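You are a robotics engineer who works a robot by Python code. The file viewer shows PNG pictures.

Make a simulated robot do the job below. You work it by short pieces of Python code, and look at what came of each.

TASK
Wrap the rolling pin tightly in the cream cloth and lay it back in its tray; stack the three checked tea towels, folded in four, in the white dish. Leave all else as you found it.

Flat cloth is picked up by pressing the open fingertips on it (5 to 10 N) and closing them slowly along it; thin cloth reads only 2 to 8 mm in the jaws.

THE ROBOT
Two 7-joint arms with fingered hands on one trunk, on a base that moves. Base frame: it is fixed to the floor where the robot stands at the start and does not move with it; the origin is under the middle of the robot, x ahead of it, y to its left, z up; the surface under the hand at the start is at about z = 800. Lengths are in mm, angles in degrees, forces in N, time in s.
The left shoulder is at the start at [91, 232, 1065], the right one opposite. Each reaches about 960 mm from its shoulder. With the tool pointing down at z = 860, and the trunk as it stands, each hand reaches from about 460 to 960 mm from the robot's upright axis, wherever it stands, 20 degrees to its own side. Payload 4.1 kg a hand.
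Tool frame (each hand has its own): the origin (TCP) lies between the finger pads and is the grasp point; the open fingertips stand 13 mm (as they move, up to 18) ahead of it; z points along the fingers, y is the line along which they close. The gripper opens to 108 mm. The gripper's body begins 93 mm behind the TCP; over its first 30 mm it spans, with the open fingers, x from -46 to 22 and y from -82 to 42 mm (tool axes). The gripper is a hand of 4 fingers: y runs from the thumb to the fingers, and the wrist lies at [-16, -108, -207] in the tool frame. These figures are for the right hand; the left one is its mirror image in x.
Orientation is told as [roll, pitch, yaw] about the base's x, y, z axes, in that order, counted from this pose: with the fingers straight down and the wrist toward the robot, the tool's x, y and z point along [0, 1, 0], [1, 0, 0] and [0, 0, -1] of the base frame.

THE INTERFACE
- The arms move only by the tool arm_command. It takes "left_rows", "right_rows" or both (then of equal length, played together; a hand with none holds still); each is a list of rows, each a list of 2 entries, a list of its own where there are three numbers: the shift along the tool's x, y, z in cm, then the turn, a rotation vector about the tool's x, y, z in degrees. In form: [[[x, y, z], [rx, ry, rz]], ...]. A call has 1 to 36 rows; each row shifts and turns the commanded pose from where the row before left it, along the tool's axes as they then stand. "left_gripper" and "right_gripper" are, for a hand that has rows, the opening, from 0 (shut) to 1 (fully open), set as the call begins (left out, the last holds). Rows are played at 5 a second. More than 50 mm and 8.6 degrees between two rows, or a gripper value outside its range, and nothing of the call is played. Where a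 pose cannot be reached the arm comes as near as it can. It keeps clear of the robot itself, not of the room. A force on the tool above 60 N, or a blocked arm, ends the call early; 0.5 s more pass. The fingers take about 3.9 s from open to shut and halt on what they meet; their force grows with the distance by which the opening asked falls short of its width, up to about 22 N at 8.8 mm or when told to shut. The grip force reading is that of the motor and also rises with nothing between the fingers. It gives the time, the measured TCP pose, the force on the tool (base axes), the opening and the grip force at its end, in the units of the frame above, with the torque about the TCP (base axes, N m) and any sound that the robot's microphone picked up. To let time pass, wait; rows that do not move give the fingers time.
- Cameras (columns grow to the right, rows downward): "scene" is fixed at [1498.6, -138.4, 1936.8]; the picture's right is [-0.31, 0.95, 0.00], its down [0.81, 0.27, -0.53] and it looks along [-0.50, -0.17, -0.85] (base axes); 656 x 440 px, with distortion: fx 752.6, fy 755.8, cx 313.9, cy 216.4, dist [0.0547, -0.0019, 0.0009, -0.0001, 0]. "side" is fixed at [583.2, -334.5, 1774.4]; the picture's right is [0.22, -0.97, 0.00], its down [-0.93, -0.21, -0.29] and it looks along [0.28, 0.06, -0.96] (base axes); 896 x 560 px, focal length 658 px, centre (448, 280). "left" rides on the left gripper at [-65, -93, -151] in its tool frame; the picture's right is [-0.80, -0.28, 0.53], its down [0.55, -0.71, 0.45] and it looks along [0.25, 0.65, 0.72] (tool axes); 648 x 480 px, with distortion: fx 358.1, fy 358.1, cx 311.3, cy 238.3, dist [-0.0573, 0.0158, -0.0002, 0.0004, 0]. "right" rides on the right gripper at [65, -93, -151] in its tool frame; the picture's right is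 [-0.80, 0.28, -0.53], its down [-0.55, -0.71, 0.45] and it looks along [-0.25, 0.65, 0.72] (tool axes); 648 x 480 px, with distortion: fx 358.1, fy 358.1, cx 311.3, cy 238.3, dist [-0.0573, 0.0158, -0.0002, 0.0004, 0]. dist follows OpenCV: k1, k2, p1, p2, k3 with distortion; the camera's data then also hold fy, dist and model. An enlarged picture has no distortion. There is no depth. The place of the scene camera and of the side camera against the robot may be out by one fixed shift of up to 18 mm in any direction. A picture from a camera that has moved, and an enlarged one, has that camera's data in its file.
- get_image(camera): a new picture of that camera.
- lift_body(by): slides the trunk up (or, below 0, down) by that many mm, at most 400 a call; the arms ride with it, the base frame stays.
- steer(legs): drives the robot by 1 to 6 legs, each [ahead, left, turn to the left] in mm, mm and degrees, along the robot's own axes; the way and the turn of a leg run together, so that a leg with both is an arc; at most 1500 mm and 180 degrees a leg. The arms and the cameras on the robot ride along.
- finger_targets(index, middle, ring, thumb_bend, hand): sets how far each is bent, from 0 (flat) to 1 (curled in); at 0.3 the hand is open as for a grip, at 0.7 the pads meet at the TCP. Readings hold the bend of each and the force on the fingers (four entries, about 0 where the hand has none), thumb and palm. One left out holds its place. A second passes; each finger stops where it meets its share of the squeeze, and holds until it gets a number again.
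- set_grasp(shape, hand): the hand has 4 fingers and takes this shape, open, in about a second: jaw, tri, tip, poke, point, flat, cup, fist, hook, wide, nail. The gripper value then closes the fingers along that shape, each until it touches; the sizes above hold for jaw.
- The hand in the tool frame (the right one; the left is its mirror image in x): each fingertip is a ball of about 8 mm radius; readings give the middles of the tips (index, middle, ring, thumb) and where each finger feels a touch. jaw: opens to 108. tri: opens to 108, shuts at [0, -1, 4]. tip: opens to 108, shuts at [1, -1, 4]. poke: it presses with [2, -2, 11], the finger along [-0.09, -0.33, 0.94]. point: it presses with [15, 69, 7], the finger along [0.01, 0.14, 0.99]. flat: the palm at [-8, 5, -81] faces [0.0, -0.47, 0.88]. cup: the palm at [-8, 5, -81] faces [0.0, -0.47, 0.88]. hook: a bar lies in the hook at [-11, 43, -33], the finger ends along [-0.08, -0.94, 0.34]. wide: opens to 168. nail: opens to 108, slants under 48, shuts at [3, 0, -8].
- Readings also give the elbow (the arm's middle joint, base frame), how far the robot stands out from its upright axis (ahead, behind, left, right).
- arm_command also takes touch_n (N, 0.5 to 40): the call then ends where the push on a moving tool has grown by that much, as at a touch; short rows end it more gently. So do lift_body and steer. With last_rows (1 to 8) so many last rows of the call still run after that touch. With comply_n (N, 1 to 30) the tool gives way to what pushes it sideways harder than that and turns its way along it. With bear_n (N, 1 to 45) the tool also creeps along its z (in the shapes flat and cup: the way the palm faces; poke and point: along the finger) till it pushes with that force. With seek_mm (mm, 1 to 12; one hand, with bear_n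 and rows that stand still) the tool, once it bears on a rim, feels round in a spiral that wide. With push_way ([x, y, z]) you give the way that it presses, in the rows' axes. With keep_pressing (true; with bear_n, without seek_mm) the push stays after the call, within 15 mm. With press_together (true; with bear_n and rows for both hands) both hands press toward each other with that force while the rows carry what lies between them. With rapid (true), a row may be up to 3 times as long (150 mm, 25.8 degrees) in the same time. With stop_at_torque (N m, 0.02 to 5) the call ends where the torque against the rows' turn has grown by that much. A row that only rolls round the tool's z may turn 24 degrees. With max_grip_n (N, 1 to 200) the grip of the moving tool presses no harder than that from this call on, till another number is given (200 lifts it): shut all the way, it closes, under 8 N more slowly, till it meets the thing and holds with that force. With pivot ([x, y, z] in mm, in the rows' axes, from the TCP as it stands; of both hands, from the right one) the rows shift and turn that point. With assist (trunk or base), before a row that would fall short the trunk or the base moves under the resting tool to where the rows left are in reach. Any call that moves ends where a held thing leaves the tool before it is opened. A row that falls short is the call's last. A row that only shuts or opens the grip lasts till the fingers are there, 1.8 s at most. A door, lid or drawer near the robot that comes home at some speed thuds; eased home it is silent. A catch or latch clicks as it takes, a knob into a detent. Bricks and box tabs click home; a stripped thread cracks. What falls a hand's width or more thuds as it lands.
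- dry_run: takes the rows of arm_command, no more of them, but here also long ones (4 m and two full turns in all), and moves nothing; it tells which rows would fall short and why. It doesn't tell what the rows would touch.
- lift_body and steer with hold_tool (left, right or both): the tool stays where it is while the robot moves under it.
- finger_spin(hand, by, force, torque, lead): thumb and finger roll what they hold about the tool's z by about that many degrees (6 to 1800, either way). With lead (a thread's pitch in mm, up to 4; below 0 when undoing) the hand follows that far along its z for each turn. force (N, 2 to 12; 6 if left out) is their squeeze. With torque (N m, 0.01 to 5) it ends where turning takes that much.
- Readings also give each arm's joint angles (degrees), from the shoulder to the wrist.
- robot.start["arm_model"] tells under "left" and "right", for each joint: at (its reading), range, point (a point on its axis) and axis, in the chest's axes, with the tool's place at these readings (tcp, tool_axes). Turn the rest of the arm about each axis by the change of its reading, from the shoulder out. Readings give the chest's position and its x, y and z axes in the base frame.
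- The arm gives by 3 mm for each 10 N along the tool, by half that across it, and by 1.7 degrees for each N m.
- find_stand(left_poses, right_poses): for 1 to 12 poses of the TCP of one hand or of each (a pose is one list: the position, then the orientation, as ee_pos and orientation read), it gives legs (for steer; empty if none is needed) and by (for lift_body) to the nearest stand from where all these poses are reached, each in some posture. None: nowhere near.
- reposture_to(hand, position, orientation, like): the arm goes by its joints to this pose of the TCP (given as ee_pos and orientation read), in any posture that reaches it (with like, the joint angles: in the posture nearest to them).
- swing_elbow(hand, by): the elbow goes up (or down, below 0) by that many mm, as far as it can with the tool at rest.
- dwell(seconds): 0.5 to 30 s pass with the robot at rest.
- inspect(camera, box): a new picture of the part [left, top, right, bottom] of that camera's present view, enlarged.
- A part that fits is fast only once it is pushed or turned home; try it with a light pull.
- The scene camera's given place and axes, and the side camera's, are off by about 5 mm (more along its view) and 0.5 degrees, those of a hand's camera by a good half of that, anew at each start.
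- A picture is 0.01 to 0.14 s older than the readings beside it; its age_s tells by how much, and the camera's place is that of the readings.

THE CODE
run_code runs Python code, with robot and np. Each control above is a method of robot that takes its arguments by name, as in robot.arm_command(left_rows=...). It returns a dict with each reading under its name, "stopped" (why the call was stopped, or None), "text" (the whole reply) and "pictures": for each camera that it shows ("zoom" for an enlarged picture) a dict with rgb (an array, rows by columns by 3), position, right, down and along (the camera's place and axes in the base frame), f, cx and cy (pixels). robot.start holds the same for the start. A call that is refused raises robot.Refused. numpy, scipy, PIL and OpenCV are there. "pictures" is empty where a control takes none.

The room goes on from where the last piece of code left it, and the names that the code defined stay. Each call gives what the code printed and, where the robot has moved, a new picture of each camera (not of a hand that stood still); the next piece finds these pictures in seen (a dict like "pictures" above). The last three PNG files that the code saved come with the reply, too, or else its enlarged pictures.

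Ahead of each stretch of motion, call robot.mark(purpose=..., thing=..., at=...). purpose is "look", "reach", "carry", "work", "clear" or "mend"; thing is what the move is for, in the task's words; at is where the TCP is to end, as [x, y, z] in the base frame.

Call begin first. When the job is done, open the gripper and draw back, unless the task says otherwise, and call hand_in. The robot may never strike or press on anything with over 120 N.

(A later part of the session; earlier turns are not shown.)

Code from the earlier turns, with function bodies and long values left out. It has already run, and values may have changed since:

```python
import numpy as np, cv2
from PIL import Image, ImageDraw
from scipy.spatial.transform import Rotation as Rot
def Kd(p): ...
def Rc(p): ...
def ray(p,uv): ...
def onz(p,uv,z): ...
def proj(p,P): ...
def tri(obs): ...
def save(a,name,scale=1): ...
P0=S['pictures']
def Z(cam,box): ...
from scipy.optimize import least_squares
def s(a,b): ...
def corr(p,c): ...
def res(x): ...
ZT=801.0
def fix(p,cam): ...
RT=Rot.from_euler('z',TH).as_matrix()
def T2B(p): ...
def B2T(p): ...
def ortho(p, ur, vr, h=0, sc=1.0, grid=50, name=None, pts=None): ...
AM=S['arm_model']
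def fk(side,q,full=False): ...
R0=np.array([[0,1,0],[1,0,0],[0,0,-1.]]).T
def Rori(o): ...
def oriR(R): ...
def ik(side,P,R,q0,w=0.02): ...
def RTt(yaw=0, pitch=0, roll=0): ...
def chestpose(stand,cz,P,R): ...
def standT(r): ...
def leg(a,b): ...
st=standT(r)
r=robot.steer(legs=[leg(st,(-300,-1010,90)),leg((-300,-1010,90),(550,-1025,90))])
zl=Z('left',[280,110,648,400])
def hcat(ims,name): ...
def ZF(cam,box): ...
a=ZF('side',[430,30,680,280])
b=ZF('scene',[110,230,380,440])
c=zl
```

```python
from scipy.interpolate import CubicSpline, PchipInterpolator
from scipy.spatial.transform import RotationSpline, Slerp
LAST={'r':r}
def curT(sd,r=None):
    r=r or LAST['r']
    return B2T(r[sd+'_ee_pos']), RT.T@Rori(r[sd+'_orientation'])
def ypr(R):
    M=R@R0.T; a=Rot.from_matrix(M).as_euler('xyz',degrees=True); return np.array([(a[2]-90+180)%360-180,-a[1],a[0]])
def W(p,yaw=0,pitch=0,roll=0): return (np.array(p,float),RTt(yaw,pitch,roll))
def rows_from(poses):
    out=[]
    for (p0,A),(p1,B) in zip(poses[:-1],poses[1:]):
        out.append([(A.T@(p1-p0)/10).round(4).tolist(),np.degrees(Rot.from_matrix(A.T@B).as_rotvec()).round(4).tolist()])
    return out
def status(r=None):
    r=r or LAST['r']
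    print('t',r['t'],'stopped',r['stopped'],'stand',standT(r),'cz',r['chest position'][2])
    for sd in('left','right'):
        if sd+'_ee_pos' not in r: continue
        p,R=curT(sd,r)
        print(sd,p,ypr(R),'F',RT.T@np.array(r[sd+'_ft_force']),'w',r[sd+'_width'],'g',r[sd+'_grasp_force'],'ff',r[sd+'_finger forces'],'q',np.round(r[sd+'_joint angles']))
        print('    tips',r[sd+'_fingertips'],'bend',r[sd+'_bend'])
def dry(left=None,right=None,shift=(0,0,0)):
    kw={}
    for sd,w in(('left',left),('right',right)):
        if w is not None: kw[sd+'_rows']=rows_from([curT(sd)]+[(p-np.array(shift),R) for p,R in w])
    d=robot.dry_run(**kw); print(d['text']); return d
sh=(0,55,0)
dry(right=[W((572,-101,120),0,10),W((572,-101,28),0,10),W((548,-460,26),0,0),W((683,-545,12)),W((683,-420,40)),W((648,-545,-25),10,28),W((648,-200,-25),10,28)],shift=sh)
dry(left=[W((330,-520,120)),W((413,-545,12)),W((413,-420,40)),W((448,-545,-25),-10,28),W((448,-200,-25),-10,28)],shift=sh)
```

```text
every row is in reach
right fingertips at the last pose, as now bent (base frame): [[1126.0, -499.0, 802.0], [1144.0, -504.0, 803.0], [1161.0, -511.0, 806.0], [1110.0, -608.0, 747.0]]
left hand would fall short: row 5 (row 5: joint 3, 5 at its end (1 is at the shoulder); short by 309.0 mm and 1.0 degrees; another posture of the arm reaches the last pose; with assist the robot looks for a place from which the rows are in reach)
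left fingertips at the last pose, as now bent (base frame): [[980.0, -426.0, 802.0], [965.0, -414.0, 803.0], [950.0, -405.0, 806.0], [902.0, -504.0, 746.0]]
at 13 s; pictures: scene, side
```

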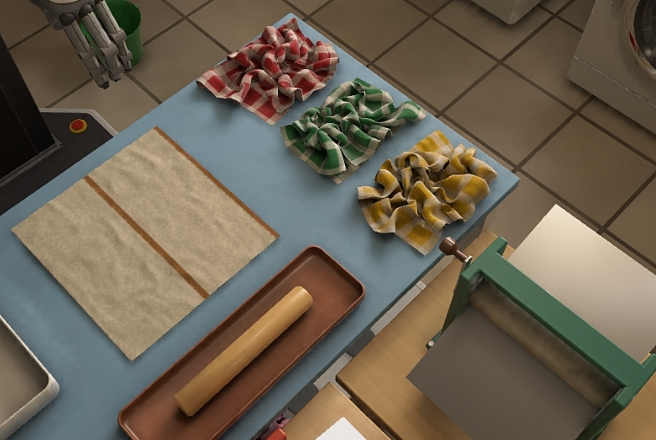

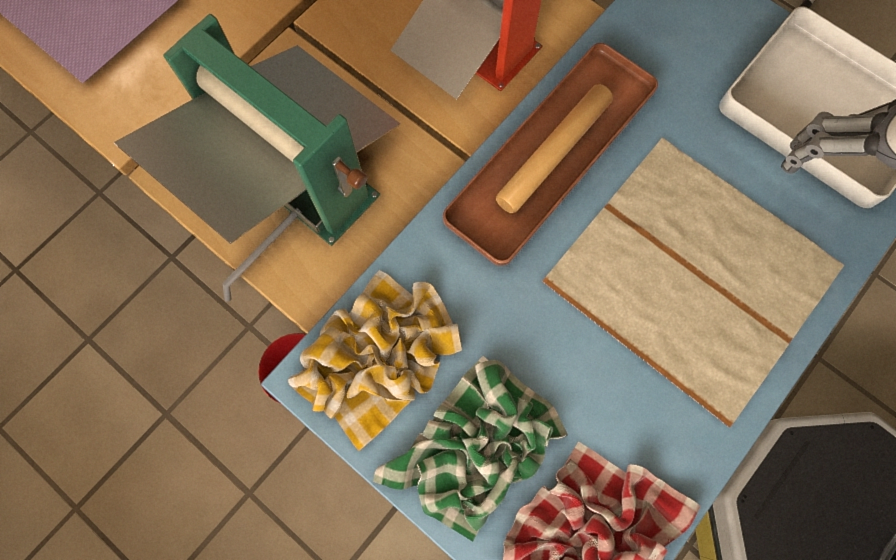

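```python
def mark(purpose,thing,atT): robot.mark(purpose=purpose,thing=thing,at=T2B(atT).round(0).tolist())
def poseB(w): return T2B(w[0]).round(1).tolist(), oriR(RT@w[1]).round(2).tolist()
mark('reach','rolling pin',(1000,-485,300))
r=robot.steer(legs=[leg(standT(LAST['r']),(548,-997,90))]); LAST['r']=r; status()
w=W((340,-500,200))
p_,R_=chestpose(standT(r),r['chest position'][2],*w)
q_,e_=ik('left',p_,R_,np.array([30,45,-40,125,25,-100,55.])); print(q_,e_,fk('left',q_,True)[2][3])
mark('reach','cream cloth',w[0])
try:
    pb,ob=poseB(w)
    r=robot.reposture_to(hand='left',position=pb,orientation=ob,like=q_.round(1).tolist()); LAST['r']=r; status()
except robot.Refused as e: print('refused',e)
```

```text
t 14.5 stopped None stand [ 544.7 -996.9   89.9] cz 1200.5
left [ 519.4 -372.3  402. ] [ 0.  -0.1  0.1] F [1.4 0.8 0.2] w 107.5 g 0.0 ff [0.0, 0.1, 0.0, 0.1, 0.0, 0.1] q [ 102.   46.  -64.   92. -106.   91. -113.]
    tips [[-9.8, 60.9, 3.9], [9.5, 61.5, 3.6], [27.8, 62.2, 0.1], [7.1, -61.5, 2.5]] bend [0.3, 0.3, 0.3, 0.3]
right [ 996.1 -495.7  298.8] [ 0.  -0.2  0.1] F [-1.2  0.4 -0.6] w 108.0 g 0.0 ff [0.1, 0.1, 0.1, 0.1, 0.0, 0.0] q [ 11.  74.  16. 134.  71. -94.  40.]
    tips [[8.4, 61.0, 4.3], [-9.6, 62.9, 3.8], [-28.3, 61.8, 0.3], [-7.4, -61.6, 2.4]] bend [0.3, 0.3, 0.3, 0.3]
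[  38.    46.5  -30.6  141.    44.5 -112.    66.8] 33.82979284132415 [ 312.2  479.5 -184.9]
t 17.4 stopped None stand [ 544.6 -997.2   89.9] cz 1200.3
left [ 340.4 -500.3  200. ] [0.1 0.2 0.1] F [0.5 0.4 0.8] w 107.5 g 0.0 ff [0.1, 0.0, 0.1, 0.0, 0.0, 0.0] q [ 123.   67. -125.  133. -122.   52.  -78.]
    tips [[-9.8, 60.9, 3.9], [9.5, 61.5, 3.6], [27.8, 62.2, 0.1], [7.1, -61.5, 2.5]] bend [0.3, 0.3, 0.3, 0.3]
right [ 996.2 -495.6  298.6] [ 0.  -0.2  0.1] F [ 1.   1.3 -0.4] w 108.0 g 0.1 ff [0.0, 0.0, 0.0, 0.0, 0.0, 0.0] q [ 11.  74.  16. 133.  71. -94.  40.]
    tips [[8.4, 61.0, 4.3], [-9.6, 62.9, 3.8], [-28.3, 61.8, 0.3], [-7.4, -61.6, 2.4]] bend [0.3, 0.3, 0.3, 0.3]
at 17 s; pictures: scene, right, left, side
```

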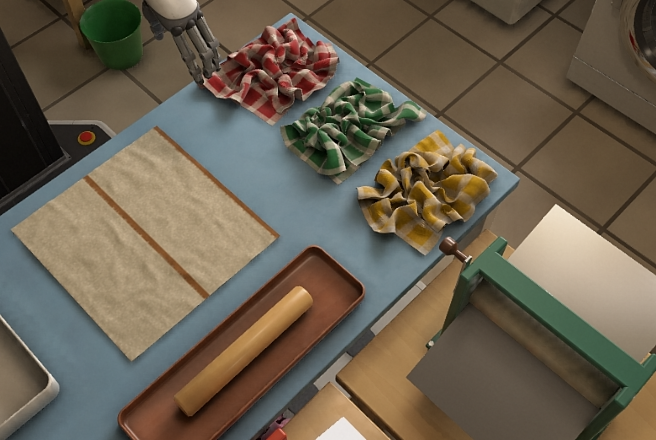

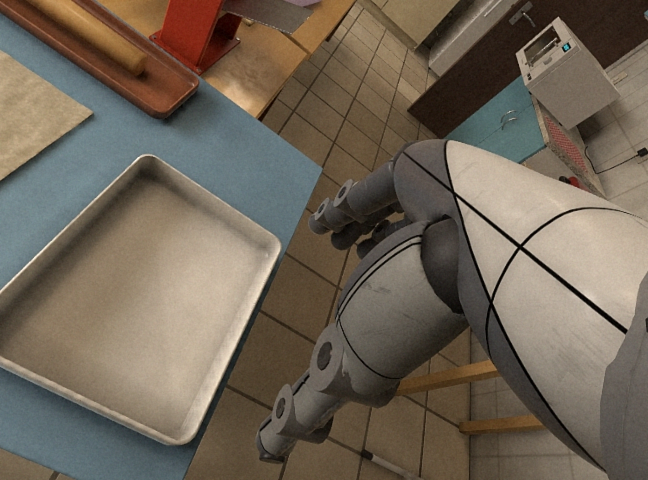

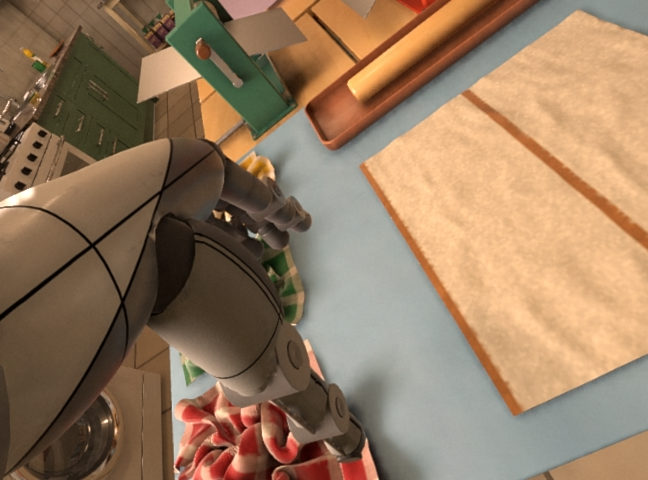

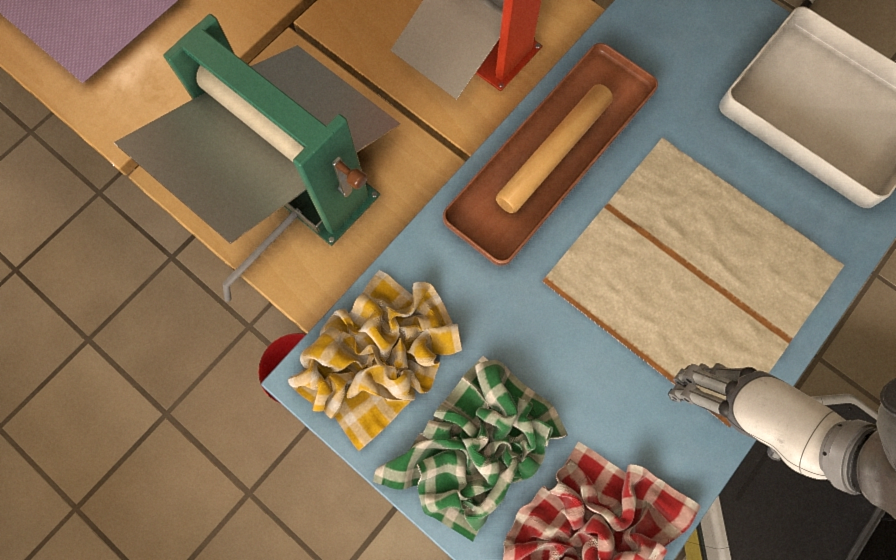

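```python
def ik2(side,P,R,q0,it=1):
    rg=np.array(AM[side]['range']); mid=rg.mean(1); half=(rg[:,1]-rg[:,0])/2
    def f(q):
        p,r=fk(side,q)
        return np.r_[p-P,200*Rot.from_matrix(r@R.T).as_rotvec(),0.6*((q-mid)/half)**3,0.002*(q-q0)]
    s_=least_squares(f,np.clip(q0,rg[:,0]+1.1,rg[:,1]-1.1),bounds=(rg[:,0]+1,rg[:,1]-1))
    q=s_.x
    return q,np.linalg.norm(s_.fun[:6]),np.min(np.minimum(q-rg[:,0],rg[:,1]-q))
qN=np.array([35,40,-40,110,20,-90,55.])
stn=standT(LAST['r'])
for cz in (1200,1280):
  for P,o in [((340,-400,170),(0,0)),((340,-400,170),(0,20)),((340,-450,170),(0,25)),((340,-480,150),(0,25)),((413,-545,12),(0,0)),((413,-545,12),(-20,0)),((413,-500,100),(0,0)),((413,-500,100),(0,15)),((340,-250,330),(0,0)),((340,-250,330),(0,30)),((340,-400,200),(0,10)),((448,-545,-25),(-10,28)),((448,-200,-25),(-10,28))]:
    p_,R_=chestpose(stn,cz,P,RTt(*o)); q_,e_,m_=ik2('left',p_,R_,qN); print(cz,P,o,q_.round(0),round(e_,1),round(m_),fk('left',q_,True)[2][3].round(0)+[0,0,cz])
```

```text
1200 (340, -400, 170) (0, 0) [ 62.  66. -69. 132.  42. -79.  84.] 0.0 12 [ 332.  530. 1176.]
1200 (340, -400, 170) (0, 20) [ 32.  50. -45. 135.   7. -87.  69.] 0.0 9 [ 274.  501. 1001.]
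1200 (340, -450, 170) (0, 25) [ 13.  20. -25. 141. -10. -91.  33.] 0.0 3 [187. 353. 852.]
1200 (340, -480, 150) (0, 25) [  4.  -7. -14. 143. -17. -87.   4.] 0.0 1 [125. 185. 824.]
1200 (413, -545, 12) (0, 0) [  1.  10. -37. 133. -14. -99.  34.] 0.0 11 [103. 285. 820.]
1200 (413, -545, 12) (-20, 0) [ 25.  48. -64. 138.  10. -81.  63.] 0.0 6 [231. 497. 962.]
1200 (413, -500, 100) (0, 0) [ 57.  55. -81. 142.  25. -93. 100.] 0.0 2 [ 357.  488. 1106.]
1200 (413, -500, 100) (0, 15) [  7.   7. -35. 137. -21. -95.  30.] 0.0 7 [140. 265. 823.]
1200 (340, -250, 330) (0, 0) [ 87.  59. -71. 101.  67. -74.  64.] 0.0 41 [ 391.  462. 1284.]
1200 (340, -250, 330) (0, 30) [ 61.  57. -52. 116.  21. -74.  72.] 0.0 28 [ 366.  492. 1148.]
1200 (340, -400, 200) (0, 10) [ 57.  66. -64. 136.  31. -82.  85.] 0.0 8 [ 320.  537. 1158.]
1200 (448, -545, -25) (-10, 28) [ -4.  30. -56. 123. -43. -58.  66.] 0.0 21 [ 59. 409. 855.]
1200 (448, -200, -25) (-10, 28) [ 36.  22. -49.  71. -16. -36.  68.] 0.0 45 [323. 333. 923.]
1280 (340, -400, 170) (0, 0) [ 49.  60. -66. 127.  31. -78.  81.] 0.0 17 [ 318.  521. 1176.]
1280 (340, -400, 170) (0, 20) [ 17.  35. -36. 127.  -5. -79.  53.] 0.0 17 [205. 437. 979.]
1280 (340, -450, 170) (0, 25) [  6.  29. -34. 134. -16. -75.  47.] 0.0 10 [135. 412. 943.]
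1280 (340, -480, 150) (0, 25) [  1.  31. -37. 135. -20. -73.  50.] 0.0 9 [100. 421. 942.]
1280 (413, -545, 12) (0, 0) [  1.  21. -46. 124. -13. -85.  50.] 0.0 20 [ 95. 359. 916.]
1280 (413, -545, 12) (-20, 0) [ 13.  42. -60. 127.   2. -72.  54.] 0.0 17 [170. 470. 989.]
1280 (413, -500, 100) (0, 0) [ 31.  43. -65. 133.   9. -94.  80.] 0.0 11 [ 274.  462. 1039.]
1280 (413, -500, 100) (0, 15) [  2.  17. -42. 129. -22. -81.  44.] 0.0 15 [103. 332. 909.]
1280 (340, -250, 330) (0, 0) [ 77.  57. -69. 102.  58. -72.  66.] 0.0 42 [ 394.  467. 1304.]
1280 (340, -250, 330) (0, 30) [ 47.  48. -45. 113.  10. -72.  66.] 0.0 31 [ 348.  471. 1134.]
1280 (340, -400, 200) (0, 10) [ 41.  58. -58. 131.  18. -81.  79.] 0.0 13 [ 296.  522. 1139.]
1280 (448, -545, -25) (-10, 28) [ -4.  31. -58. 108. -53. -49.  81.] 0.0 36 [ 59. 412. 936.]
1280 (448, -200, -25) (-10, 28) [ 34.  15. -46.  53. -34. -23.  81.] 0.0 38 [312. 294. 984.]
at 17 s; pictures: none, as the robot has not moved
```

```python
def chest2T(p,stand,cz):
    Rs=Rot.from_euler('z',stand[2],degrees=True).as_matrix()
    p=np.array(p,float)+[7,0,cz-ZT]
    return p@Rs.T+[stand[0],stand[1],0]
qa=np.array(LAST['r']['left_joint angles'])
for P,o in [((340,-400,170),(0,20)),((320,-380,170),(0,10))]:
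    p_,R_=chestpose(stn,1200,P,RTt(*o)); qb,e_,m_=ik2('left',p_,R_,qN); print(qb,e_,m_)
    for t in np.linspace(0,1,9):
        p,R,pts,_=fk('left',qa+(qb-qa)*t,True)
        print(round(t,2),chest2T(p,stn,1200).round(0),chest2T(p+R@[-65,-93,-151],stn,1200).round(0),chest2T(pts[3],stn,1200).round(0))
```

```text
[ 32.1  50.3 -45.4 135.1   7.4 -86.7  68.6] 0.001928329824723109 8.866694758140795
0.0 [ 339. -500.  202.] [ 404. -595.  353.] [  89. -671.  636.]
0.12 [ 467. -584.  193.] [ 449. -600.  380.] [  87. -639.  591.]
0.25 [ 569. -632.  252.] [ 462. -580.  398.] [  83. -616.  539.]
0.38 [ 623. -620.  339.] [ 453. -554.  388.] [  78. -603.  482.]
0.5 [ 621. -555.  406.] [ 440. -543.  354.] [  71. -601.  422.]
0.62 [ 574. -468.  418.] [ 436. -551.  319.] [  63. -612.  362.]
0.75 [ 498. -398.  369.] [ 437. -563.  300.] [  56. -634.  303.]
0.88 [ 416. -372.  276.] [ 431. -559.  293.] [  49. -669.  248.]
1.0 [ 340. -400.  170.] [ 405. -539.  280.] [  44. -715.  200.]
[ 49.   64.3 -59.3 131.3  27.4 -78.4  79.6] 0.0014267258509180773 12.720262697980274
0.0 [ 339. -500.  202.] [ 404. -595.  353.] [  89. -671.  636.]
0.12 [ 454. -574.  201.] [ 440. -588.  388.] [  81. -650.  600.]
0.25 [ 547. -602.  260.] [ 440. -557.  409.] [  71. -635.  561.]
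0.38 [ 593. -572.  338.] [ 420. -527.  397.] [  61. -627.  519.]
0.5 [ 586. -500.  390.] [ 400. -518.  362.] [  50. -625.  477.]
0.62 [ 537. -419.  391.] [ 396. -529.  330.] [  39. -630.  435.]
0.75 [ 465. -361.  341.] [ 402. -538.  317.] [  28. -641.  395.]
0.88 [ 388. -347.  259.] [ 404. -527.  314.] [  16. -660.  356.]
1.0 [ 320. -380.  170.] [ 385. -498.  303.] [   6. -684.  320.]
at 17 s; pictures: none, as the robot has not moved
```

```python
def dry(left=None,right=None,shift=(0,0,0)):
    kw={}
    for sd,w in(('left',left),('right',right)):
        if w is not None: kw[sd+'_rows']=rows_from([curT(sd)]+[(p-np.array(shift),R) for p,R in w])
    d=robot.dry_run(**kw); print(' | '.join(l for l in d['text'].split('\n') if 'fingertips at' not in l)); return d
flap=[W((413,-545,60)),W((413,-545,12)),W((413,-520,80)),W((413,-420,40)),W((413,-420,100))]
dry(left=flap)
for yw in (0,-10,-25,-40):
    dry(left=flap+[W((448,-545,20),yw,28),W((448,-545,-25),yw,28),W((448,-450,-25),yw,28),W((448,-350,-25),yw,28),W((448,-200,-25),yw,28)])
for shu in (0,-150,-300):
  for vv in (-570,-375,-175):
    print(shu,vv)
    dry(left=flap+[W((30,vv,100)),W((30,vv,12)),W((30,vv,330),0,20)],shift=(shu,0,0))
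d=dry(left=flap+[W((340,-250,330),0,20),W((340,-400,150),0,10),W((340,-200,20),0,0),W((340,-200,120),0,0),W((548,-350,100),-80,0),W((548,-350,12),-80,0)])
print(d.keys())
```

```text
every row is in reach
every row is in reach
left hand would fall short: row 8, 9, 10 (row 8: joint 3, 5 at its end (1 is at the shoulder); short by 84.0 mm and 0.0 degrees; another posture of the arm reaches the last pose; with assist the robot looks for a place from which the rows are in reach)
left hand would fall short: row 6, 7, 8 (row 6: joint 5 at its end (1 is at the shoulder); short by 69.0 mm and 17.0 degrees; another posture of the arm reaches the last pose; with assist the robot looks for a place from which the rows are in reach)
every row is in reach
0 -570
left hand would fall short: row 8 (row 8: joint 2 at its end (1 is at the shoulder); short by 6.0 mm and 0.0 degrees; another posture of the arm reaches the last pose; with assist the robot looks for a place from which the rows are in reach)
0 -375
every row is in reach
0 -175
left hand would fall short: row 6, 7, 8 (row 6: joint 7 at its end (1 is at the shoulder); short by 88.0 mm and 0.0 degrees; another posture of the arm reaches the last pose; with assist the robot looks for a place from which the rows are in reach)
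-150 -570
every row is in reach
-150 -375
every row is in reach
-150 -175
every row is in reach
-300 -570
left hand would fall short: row 8 (row 8: joint 4 at its end (1 is at the shoulder); short by 265.0 mm and 16.0 degrees; the last pose is in reach with the trunk moved by -50.0 mm; with assist the robot looks for a place from which the rows are in reach)
-300 -375
every row is in reach
-300 -175
every row is in reach
left hand would fall short: row 10, 11 (row 10: joint 7 at its end (1 is at the shoulder); short by 145.0 mm and 45.0 degrees; another posture of the arm reaches the last pose; with assist the robot looks for a place from which the rows are in reach)
dict_keys(['stopped', 'text', 'left hand would fall short', 'left fingertips at the last pose, as now bent (base frame)', 'pictures'])
at 17 s; pictures: scene, side
```

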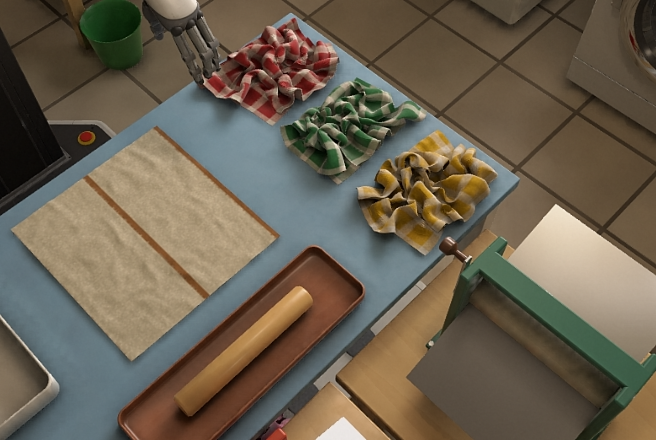

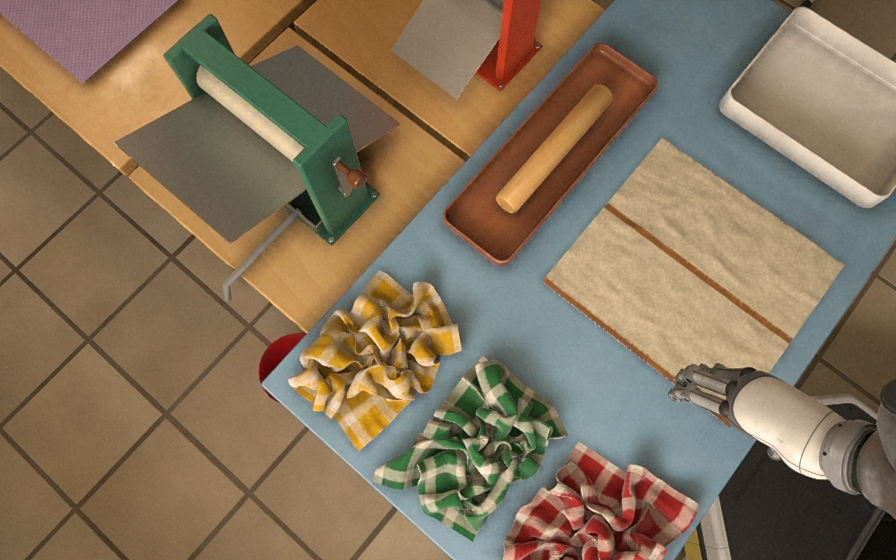

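```python
def dev(qa,qb,side='left'):
    P=np.array([fk(side,qa+(qb-qa)*t)[0] for t in np.linspace(0,1,13)])
    a,b=P[0],P[-1]; d=b-a; tt=np.clip((P-a)@d/(d@d),0,1)
    return np.linalg.norm(P-a-tt[:,None]*d,axis=1).max(), min(a[2],b[2])-P[:,2].min()
out=[]
for P in [(340,-400,170),(380,-350,200),(400,-300,200),(330,-300,200),(300,-420,200),(420,-420,180)]:
  for o in [(0,20),(0,40),(0,60),(-30,20),(-30,40),(-30,60),(-50,30)]:
    p_,R_=chestpose(stn,1200,P,RTt(*o)); qb,e_,m_=ik2('left',p_,R_,qN)
    if e_<1 and m_>6: out.append((round(dev(qa,qb)[0]),round(dev(qa,qb)[1]),P,o,qb.round(0).tolist(),round(m_)))
for o in sorted(out)[:14]: print(o)
```

```text
(156, 0, (340, -400, 170), (-50, 30), [45.0, 80.0, -71.0, 118.0, 1.0, -1.0, 74.0], 26)
(180, 0, (420, -420, 180), (-50, 30), [52.0, 74.0, -77.0, 126.0, -2.0, -16.0, 78.0], 18)
(199, 20, (300, -420, 200), (-30, 40), [16.0, 77.0, -42.0, 127.0, -21.0, -20.0, 90.0], 17)
(207, 11, (300, -420, 200), (-30, 20), [50.0, 87.0, -71.0, 134.0, 19.0, -31.0, 71.0], 10)
(227, 0, (340, -400, 170), (-30, 40), [21.0, 68.0, -47.0, 125.0, -17.0, -26.0, 81.0], 19)
(245, 0, (340, -400, 170), (-30, 20), [44.0, 75.0, -62.0, 131.0, 21.0, -40.0, 64.0], 13)
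(245, 1, (420, -420, 180), (-30, 40), [31.0, 62.0, -60.0, 131.0, -19.0, -42.0, 81.0], 13)
(267, 16, (380, -350, 200), (-30, 40), [31.0, 61.0, -49.0, 123.0, -4.0, -32.0, 70.0], 21)
(278, 14, (330, -300, 200), (-30, 40), [30.0, 59.0, -40.0, 114.0, 13.0, -25.0, 53.0], 30)
(279, 0, (420, -420, 180), (-30, 20), [47.0, 63.0, -63.0, 136.0, 18.0, -57.0, 67.0], 8)
(287, 34, (300, -420, 200), (-30, 60), [-3.0, 46.0, -17.0, 121.0, -27.0, -2.0, 70.0], 23)
(303, 21, (420, -420, 180), (-30, 60), [5.0, 37.0, -32.0, 121.0, -39.0, -16.0, 71.0], 23)
(310, 7, (340, -400, 170), (-30, 60), [1.0, 39.0, -22.0, 117.0, -24.0, -5.0, 60.0], 27)
(311, 14, (400, -300, 200), (-30, 40), [33.0, 50.0, -43.0, 116.0, 8.0, -35.0, 52.0], 28)
at 17 s; pictures: none, as the robot has not moved
```

```python
w=W((320,-425,185),-38,20)
p_,R_=chestpose(stn,1200,*w); qb,e_,m_=ik2('left',p_,R_,qN); print(qb,e_,m_,dev(qa,qb))
if e_<1 and dev(qa,qb)[0]<195:
  mark('reach','cream cloth',w[0])
  try:
    pb,ob=poseB(w)
    r=robot.reposture_to(hand='left',position=pb,orientation=ob,like=qb.round(1).tolist()); LAST['r']=r; status()
  except robot.Refused as e: print('refused',e)
```

```text
[ 55.5  86.1 -78.7 131.9  17.6 -22.9  68.6] 0.0013419841816512664 12.13666289648728 (np.float64(190.5217569884595), np.float64(0.0))
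t 20.7 stopped None stand [ 544.6 -997.2   89.9] cz 1199.8
left [ 319.1 -425.3  184.8] [-38.1  19.8  -0.1] F [ 1.7  0.2 -0.1] w 107.8 g 0.1 ff [0.0, 0.1, 0.0, 0.0, 0.1, 0.0] q [ 56.  86. -78. 132.  19. -23.  68.]
    tips [[-9.8, 60.9, 3.9], [9.5, 61.5, 3.6], [27.8, 62.2, 0.1], [7.1, -61.5, 2.5]] bend [0.3, 0.3, 0.3, 0.3]
right [ 995.7 -495.5  298.8] [ 0.  -0.2  0.1] F [-0.1  0.4 -0.6] w 108.0 g 0.1 ff [0.0, 0.1, 0.0, 0.0, 0.0, 0.0] q [ 12.  74.  16. 133.  71. -94.  40.]
    tips [[8.4, 61.0, 4.3], [-9.6, 62.9, 3.8], [-28.3, 61.8, 0.3], [-7.4, -61.6, 2.4]] bend [0.3, 0.3, 0.3, 0.3]
at 21 s; pictures: scene, left, side
```

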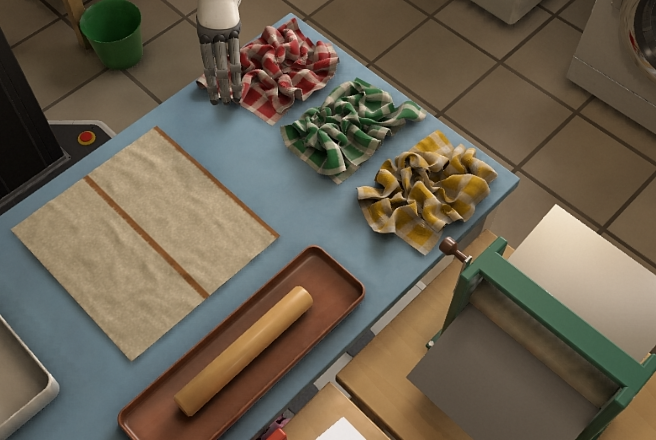

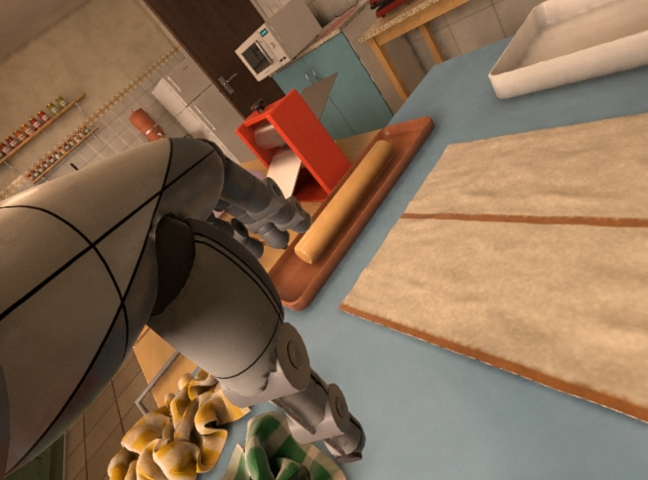

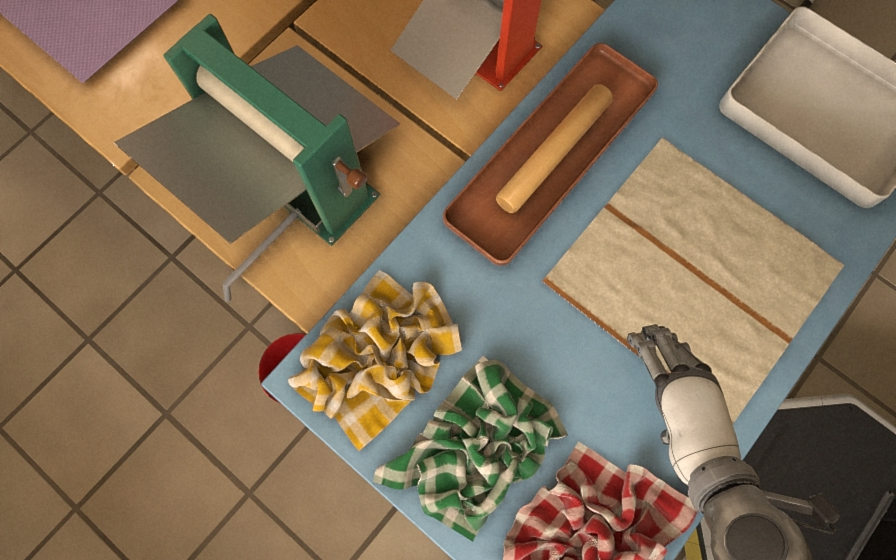

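```python
def curve(wps):
    P=np.array([w[0] for w in wps]); Rs=Rot.from_matrix(np.array([w[1] for w in wps]))
    d=[max(np.linalg.norm(P[i+1]-P[i]),5*np.degrees((Rs[i+1]*Rs[i].inv()).magnitude()),1e-3) for i in range(len(P)-1)]
    return P,Rs,np.array(d)
def sample(P,Rs,d,ts):
    s_=np.r_[0,np.cumsum(d)]/np.sum(d)
    fp=PchipInterpolator(s_,P) if len(P)>2 else (lambda t: P[0]+np.outer(t,P[1]-P[0]))
    fr=Slerp(s_,Rs); ts=np.clip(ts,0,s_[-1])
    return list(zip(fp(ts),fr(ts).as_matrix()))
def timing(n,a=0.25,b=0.3):
    t=np.linspace(0,1,401); v=np.minimum(1,np.minimum((t+0.02)/a,(1.02-t)/b)); c=np.r_[0,np.cumsum((v[1:]+v[:-1])/2)]; c/=c[-1]
    return np.interp(np.linspace(0,1,n+1),t,c)
def plan(paths,v=40,n=None):
    cs={sd:curve(w) for sd,w in paths.items()}
    ds=[c[2] for c in cs.values()]
    if len(ds)==2 and len(ds[0])==len(ds[1]):
        dm=np.maximum(ds[0],ds[1]); cs={sd:(c[0],c[1],dm) for sd,c in cs.items()}
    for nn in ([n] if n else range(1,200)):
        out={sd:sample(*c,timing(nn)) for sd,c in cs.items()}
        rows={sd:rows_from(o) for sd,o in out.items()}
        mx=max(np.linalg.norm(r_[0])*10 for rr in rows.values() for r_ in rr); mr=max(np.linalg.norm(r_[1]) for rr in rows.values() for r_ in rr)
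        if mx<=v and mr<=min(8.3,max(v/4.5,3)): break
    return rows,out
CMD={}
def startpose(sd,meas=False):
    c=curT(sd)
    if not meas and sd in CMD and np.linalg.norm(CMD[sd][0]-c[0])<8: return CMD[sd]
    return c
def send(rows,ends=None,lg=None,rg=None,quiet=False,**kw):
    n=len(next(iter(rows.values())))
    for i in range(0,n,36):
        a={sd+'_rows':rr[i:i+36] for sd,rr in rows.items()}
        if lg is not None: a['left_gripper']=float(lg)
        if rg is not None: a['right_gripper']=float(rg)
        r=robot.arm_command(**a,**kw); LAST['r']=r
        if r['stopped']: break
    for sd in rows:
        if r['stopped'] or ends is None or 'bear_n' in kw or 'comply_n' in kw: CMD.pop(sd,None)
        else: CMD[sd]=ends[sd]
    if not quiet: status()
    elif r['stopped']: print('STOP',r['stopped'])
    return r
def go(left=None,right=None,v=40,n=None,hold=0,check=True,**kw):
    paths={sd:[startpose(sd)]+list(w) for sd,w in(('left',left),('right',right)) if w is not None}
    rows,out=plan(paths,v,n)
    if check and len(next(iter(rows.values())))<=36:
        d=robot.dry_run(**{sd+'_rows':rr for sd,rr in rows.items()})
        if 'fall short' in d['text']: print('NOT RUN:',d['text']); raise RuntimeError('short')
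    for sd in rows: rows[sd]+= [[[0,0,0],[0,0,0]]]*hold
    return send(rows,{sd:o[-1] for sd,o in out.items()},**kw)
mark('reach','rolling pin',(566,-102,28))
r=go(right=[W((720,-270,200),5,10),W((566,-112,85),0,8)],rg=0.62,v=48)
```

```text
t 24.8 stopped None stand [ 544.6 -997.2   89.9] cz 1200.3
left [ 318.1 -425.2  184.8] [-38.2  19.8  -0. ] F [ 1.1 -0.4 -0.4] w 107.8 g 0.0 ff [0.1, 0.1, 0.1, 0.1, 0.0, 0.1] q [ 55.  87. -78. 132.  18. -23.  68.]
    tips [[-9.8, 60.9, 3.9], [9.5, 61.5, 3.6], [27.8, 62.2, 0.1], [7.1, -61.5, 2.5]] bend [0.3, 0.3, 0.3, 0.3]
right [ 564.9 -111.7   85.8] [ 0.2  8.1 -0.1] F [0.4 0.1 0.7] w 66.0 g 0.0 ff [0.0, 0.0, 0.0, 0.0, 0.0, 0.0] q [ 67.  10. -52.  46.  23. -57.  53.]
    tips [[9.1, 40.9, 3.8], [-9.7, 40.4, 4.2], [-27.5, 41.6, -0.4], [-3.9, -40.2, 2.3]] bend [0.46, 0.45, 0.45, 0.46]
at 25 s; pictures: scene, right, side
```

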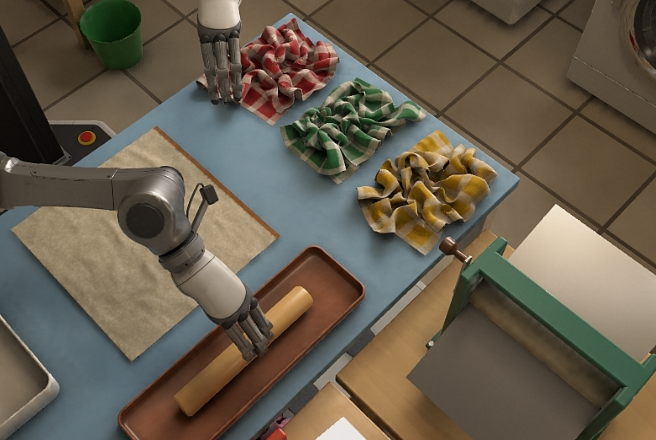

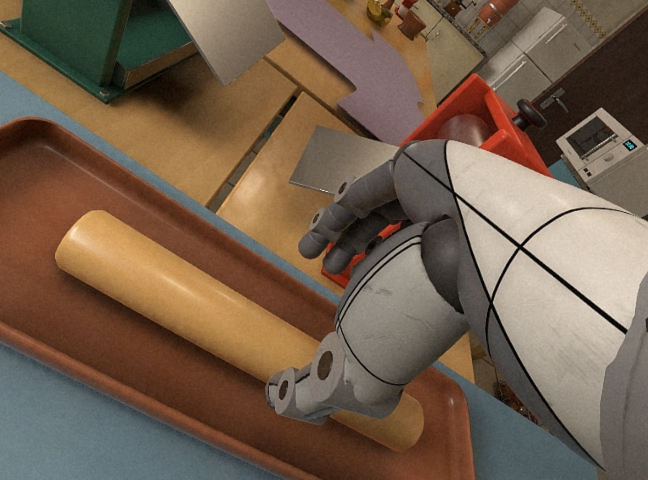

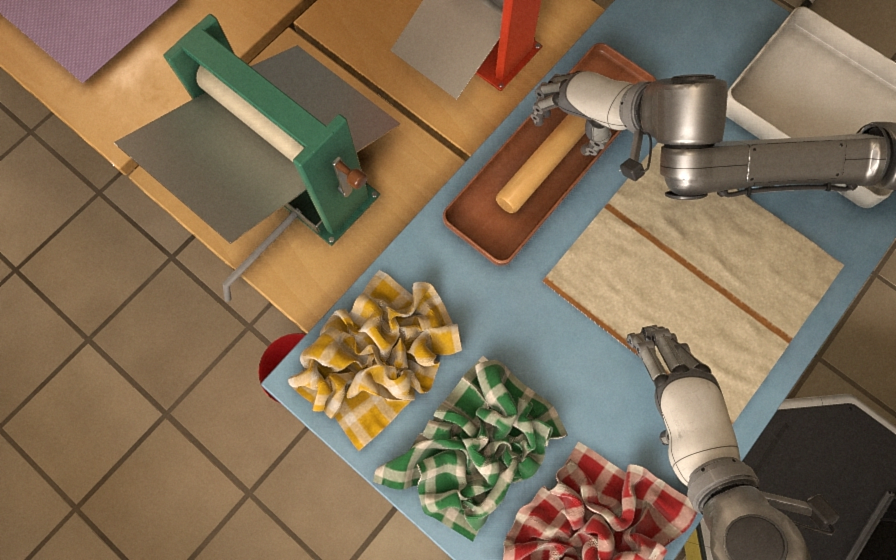

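```python
def tipsT(sd,r=None):
    r=r or LAST['r']; p,R=curT(sd,r); return p+np.array(r[sd+'_fingertips'])@R.T
def look(cam,cT,half=100,name=None,sc=1.0,pts=None,tips=False):
    base=fix(P0[cam],cam) if cam in('side','scene') else robot.get_image(camera=cam)['pictures'][cam]
    c=proj(base,T2B(cT)); dist=(T2B(cT)-base['position'])@base['along']; hh=half*base['f']/dist
    H_,W_=base['rgb'].shape[:2]
    box=[int(max(0,c[0]-hh)),int(max(0,c[1]-hh)),int(min(W_,c[0]+hh)),int(min(H_,c[1]+hh))]
    z=ZF(cam,box)
    I=Image.fromarray(z['rgb']).resize((int(z['rgb'].shape[1]*sc),int(z['rgb'].shape[0]*sc)),Image.BICUBIC); D=ImageDraw.Draw(I)
    def circ(q,rad,col):
        uv=(proj(z,T2B(q))+0.5)*sc-0.5; rr=rad*z['f']/((T2B(q)-z['position'])@z['along'])*sc
        D.ellipse([uv[0]-rr,uv[1]-rr,uv[0]+rr,uv[1]+rr],outline=col)
    if tips:
        for sd in('left','right'):
            for q in tipsT(sd): circ(q,8,(0,255,0))
    if pts is not None:
        for q in pts: circ(np.array(q,float),2,(255,0,255))
    if name: I.save(name)
    z['I']=I
    return z
a=look('side',(570,-110,80),70,tips=True); b=look('scene',(570,-110,80),70,tips=True,sc=560/440)
hcat([a['I'],b['I']],'a.png')
a=look('side',tipsT('left').mean(0),70,tips=True); b=look('scene',tipsT('left').mean(0),70,tips=True,sc=560/440)
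hcat([a['I'],b['I']],'b.png')
ortho(seen['right'],(400,760),(-190,-10),h=23,sc=2,grid=20,name='c.png')
```

```text
at 25 s; pictures: a.png, b.png, c.png
```

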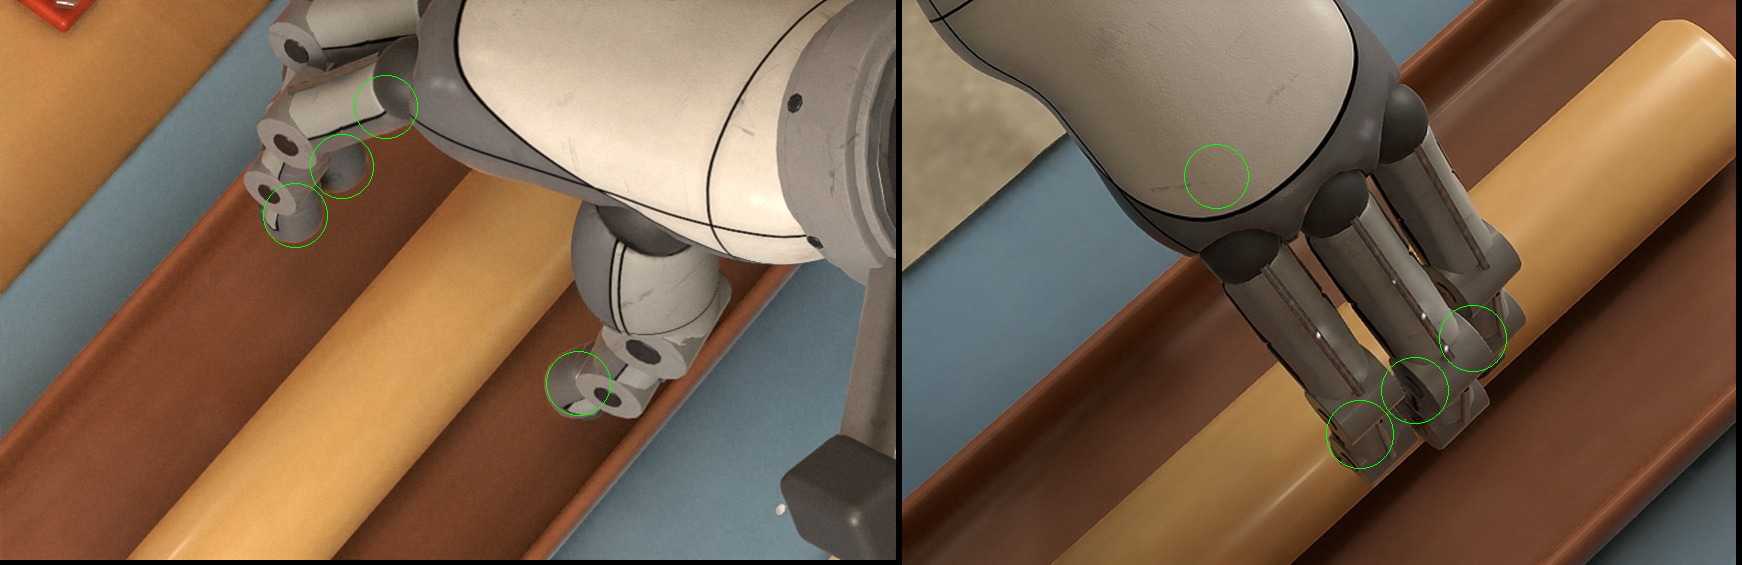

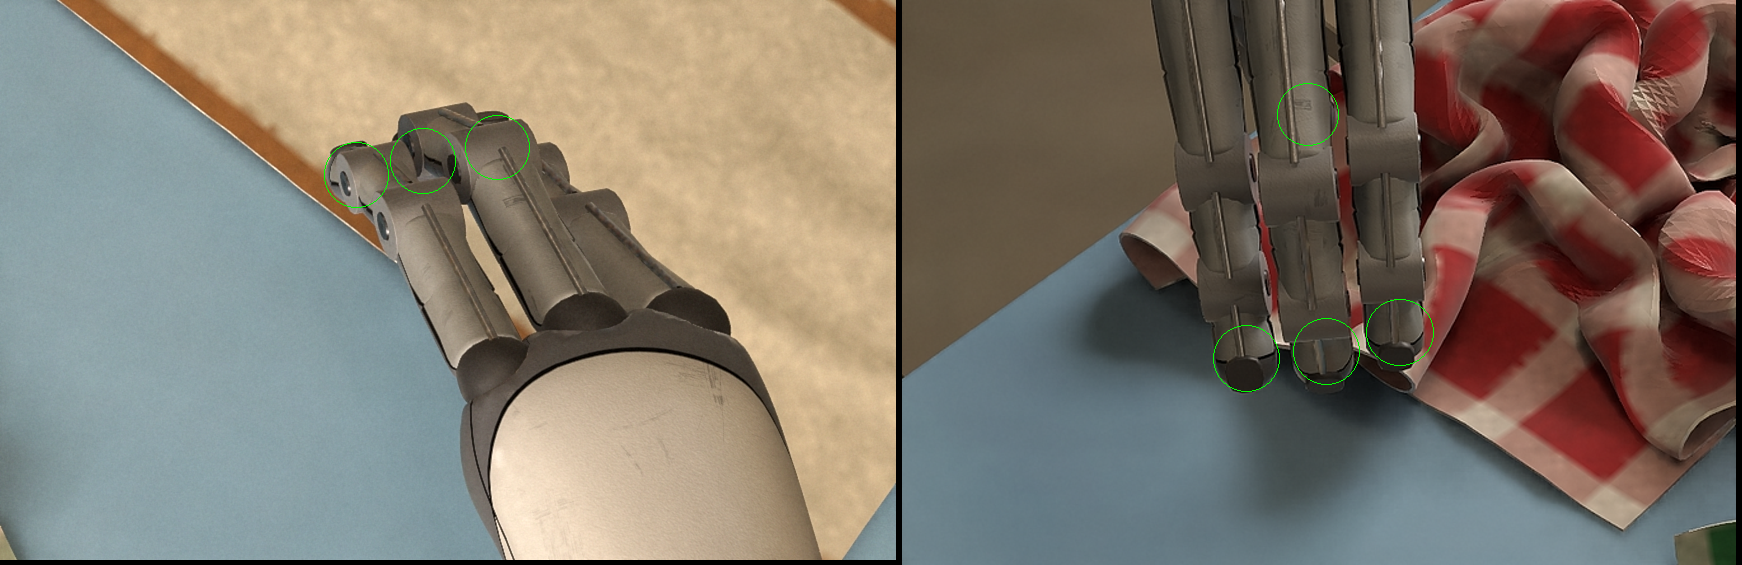

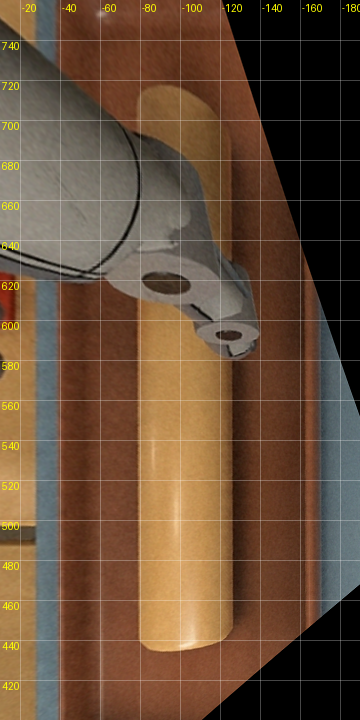

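```python
ZR=[[0,0,0],[0,0,0]]
def grip(lg=None,rg=None,n=1,**kw):
    rows={}
    if lg is not None: rows['left']=[ZR]*n
    if rg is not None: rows['right']=[ZR]*n
    ends={sd:startpose(sd) for sd in rows}
    return send(rows,ends,lg=lg,rg=rg,**kw)
r=go(right=[W((567,-102.5,23.5),0,8)],v=20,quiet=True)
r=grip(rg=0.2,n=6)
print(r['text'])
```

```text
t 29.0 stopped None stand [ 544.6 -997.2   89.9] cz 1200.7
left [ 317.9 -425.1  184.7] [-38.2  19.8  -0. ] F [ 0.9 -0.3 -0.2] w 107.8 g 0.1 ff [0.0, 0.0, 0.0, 0.0, 0.0, 0.0] q [ 55.  87. -78. 132.  18. -23.  68.]
    tips [[-9.8, 60.9, 3.9], [9.5, 61.5, 3.6], [27.8, 62.2, 0.1], [7.1, -61.5, 2.5]] bend [0.3, 0.3, 0.3, 0.3]
right [564.6 -99.1  22.4] [0.2 8.1 0. ] F [-0.1  0.3  0.5] w 32.2 g 21.7 ff [10.3, 6.2, 2.7, 0.0, 19.9, 0.1] q [ 71.   1. -59.  22.  30. -40.  52.]
    tips [[8.5, 23.3, 3.4], [-9.8, 23.2, 4.0], [-28.2, 24.1, -0.3], [-2.2, -26.3, 2.7]] bend [0.58, 0.59, 0.58, 0.55]
t: 29.0
left_ee_pos: [748.0, -558.6, 985.7]
left_orientation: [0.0, -19.8, 25.1]
left_ft_force: [0.7, -0.7, -0.2]
left_mean force: [0.71, -0.83, -0.15]
left_ft_torque: [0.23, 0.24, 0.13]
left_width: 107.8
left_grasp_force: 0.1
left_shape: jaw
left_bend: [0.3, 0.3, 0.3, 0.3]
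left_finger forces: [0.0, 0.0, 0.0, 0.0, 0.0, 0.0]
left_fingertips: [[-9.8, 60.9, 3.9], [9.5, 61.5, 3.6], [27.8, 62.2, 0.1], [7.1, -61.5, 2.5]]
left_joint angles: [55.3, 86.6, -78.1, 132.4, 18.2, -22.9, 67.9]
left_elbow: [264.0, -701.0, 1229.0]
right_ee_pos: [1114.9, -378.2, 823.4]
right_orientation: [0.0, -8.1, 63.5]
right_ft_force: [0.0, 0.3, 0.5]
right_mean force: [0.37, 0.4, 0.49]
right_ft_torque: [-0.2, 0.12, 0.24]
right_width: 32.2
right_grasp_force: 21.7
right_shape: jaw
right_bend: [0.58, 0.59, 0.58, 0.55]
right_finger forces: [10.3, 6.2, 2.7, 0.0, 19.9, 0.1]
right_fingertips: [[8.5, 23.3, 3.4], [-9.8, 23.2, 4.0], [-28.2, 24.1, -0.3], [-2.2, -26.3, 2.7]]
right_touch: [[8.2, 18.5, 3.3], [-10.1, 18.2, 1.8], [-26.9, 18.5, 0.5], [-1.6, -21.1, 2.0]]
right_joint angles: [70.7, 1.1, -59.2, 21.5, 29.5, -40.1, 51.6]
right_elbow: [1014.0, -844.0, 1077.0]
right joints allow a turn about the tool's z of: [0.0, -20.0]
trunk travel left (down, up): [-707.0, 233.0]
robot x, y, heading: [693.5, -1171.6, 63.2]
stands out: [960.0, 290.0, 680.0, 310.0]
chest position: [693.9, -1164.3, 1200.7]
chest axes: [[0.4503, 0.8929, -0.0047], [-0.8929, 0.4503, -0.0019], [0.0005, 0.005, 1.0]]
at 29 s; pictures: scene, right, side
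```

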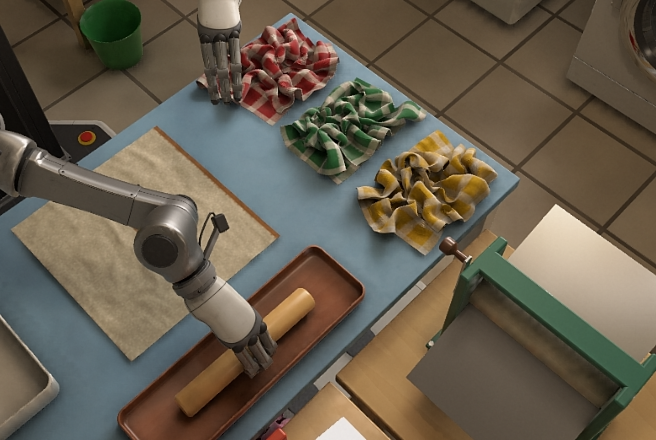

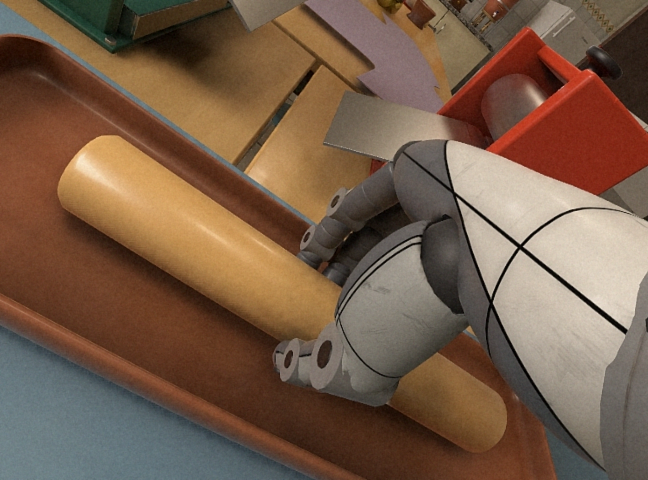

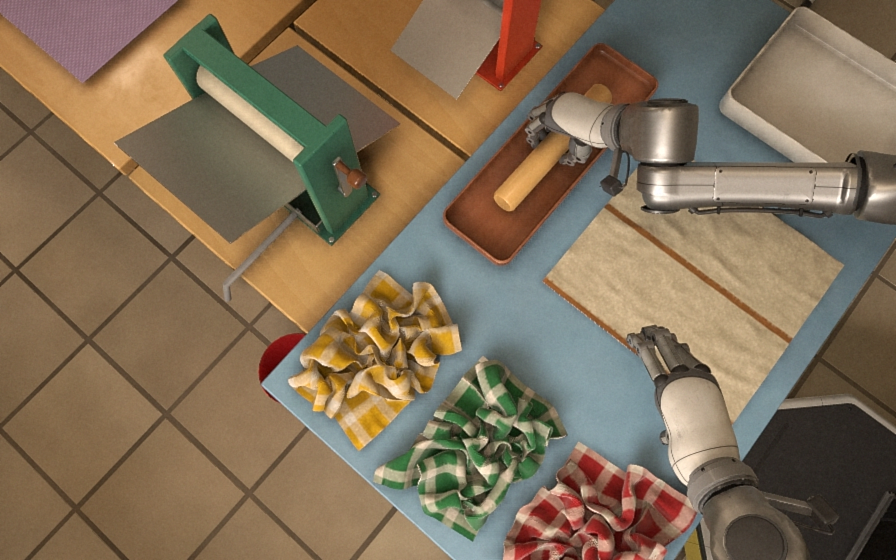

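```python
def startpose(sd,meas=False):
    c=curT(sd)
    if sd in CMD and CMD.get(sd+'_contact'): return CMD[sd]
    return c
mark('carry','rolling pin',(541,-448,21))
r=go(right=[W((564,-115,70),0,8),W((548,-330,80),0,6),W((541,-440,45),0,4),W((541,-448,29),0,4)],v=40)
a=look('side',(548,-450,20),190); b=look('scene',(548,-450,20),190,sc=560/440)
hcat([ortho(p,(360,740),(-600,-380),h=29,sc=2,grid=20) for p in (a,b)],'a.png')
```

```text
t 33.5 stopped None stand [ 544.6 -997.2   89.9] cz 1200.3
left [ 317.9 -425.1  184.7] [-38.2  19.8  -0. ] F [ 0.6 -0.3  0.3] w 107.8 g 0.2 ff [0.1, 0.0, 0.0, 0.0, 0.0, 0.0] q [ 56.  86. -78. 132.  18. -23.  68.]
    tips [[-9.8, 60.9, 3.9], [9.5, 61.5, 3.6], [27.8, 62.2, 0.1], [7.1, -61.5, 2.5]] bend [0.3, 0.3, 0.3, 0.3]
right [ 541.7 -452.6   31.4] [-0.2  3.9 -0.2] F [ 0.9  0.1 -1.4] w 32.0 g 21.7 ff [10.9, 5.8, 2.6, 0.0, 19.5, 0.1] q [  35.   18.  -62.  116.    0. -100.   72.]
    tips [[9.1, 23.3, 4.1], [-9.8, 23.2, 4.0], [-28.2, 24.1, -0.3], [-2.2, -26.3, 2.7]] bend [0.59, 0.59, 0.58, 0.55]
at 33 s; pictures: scene, right, side, a.png
```

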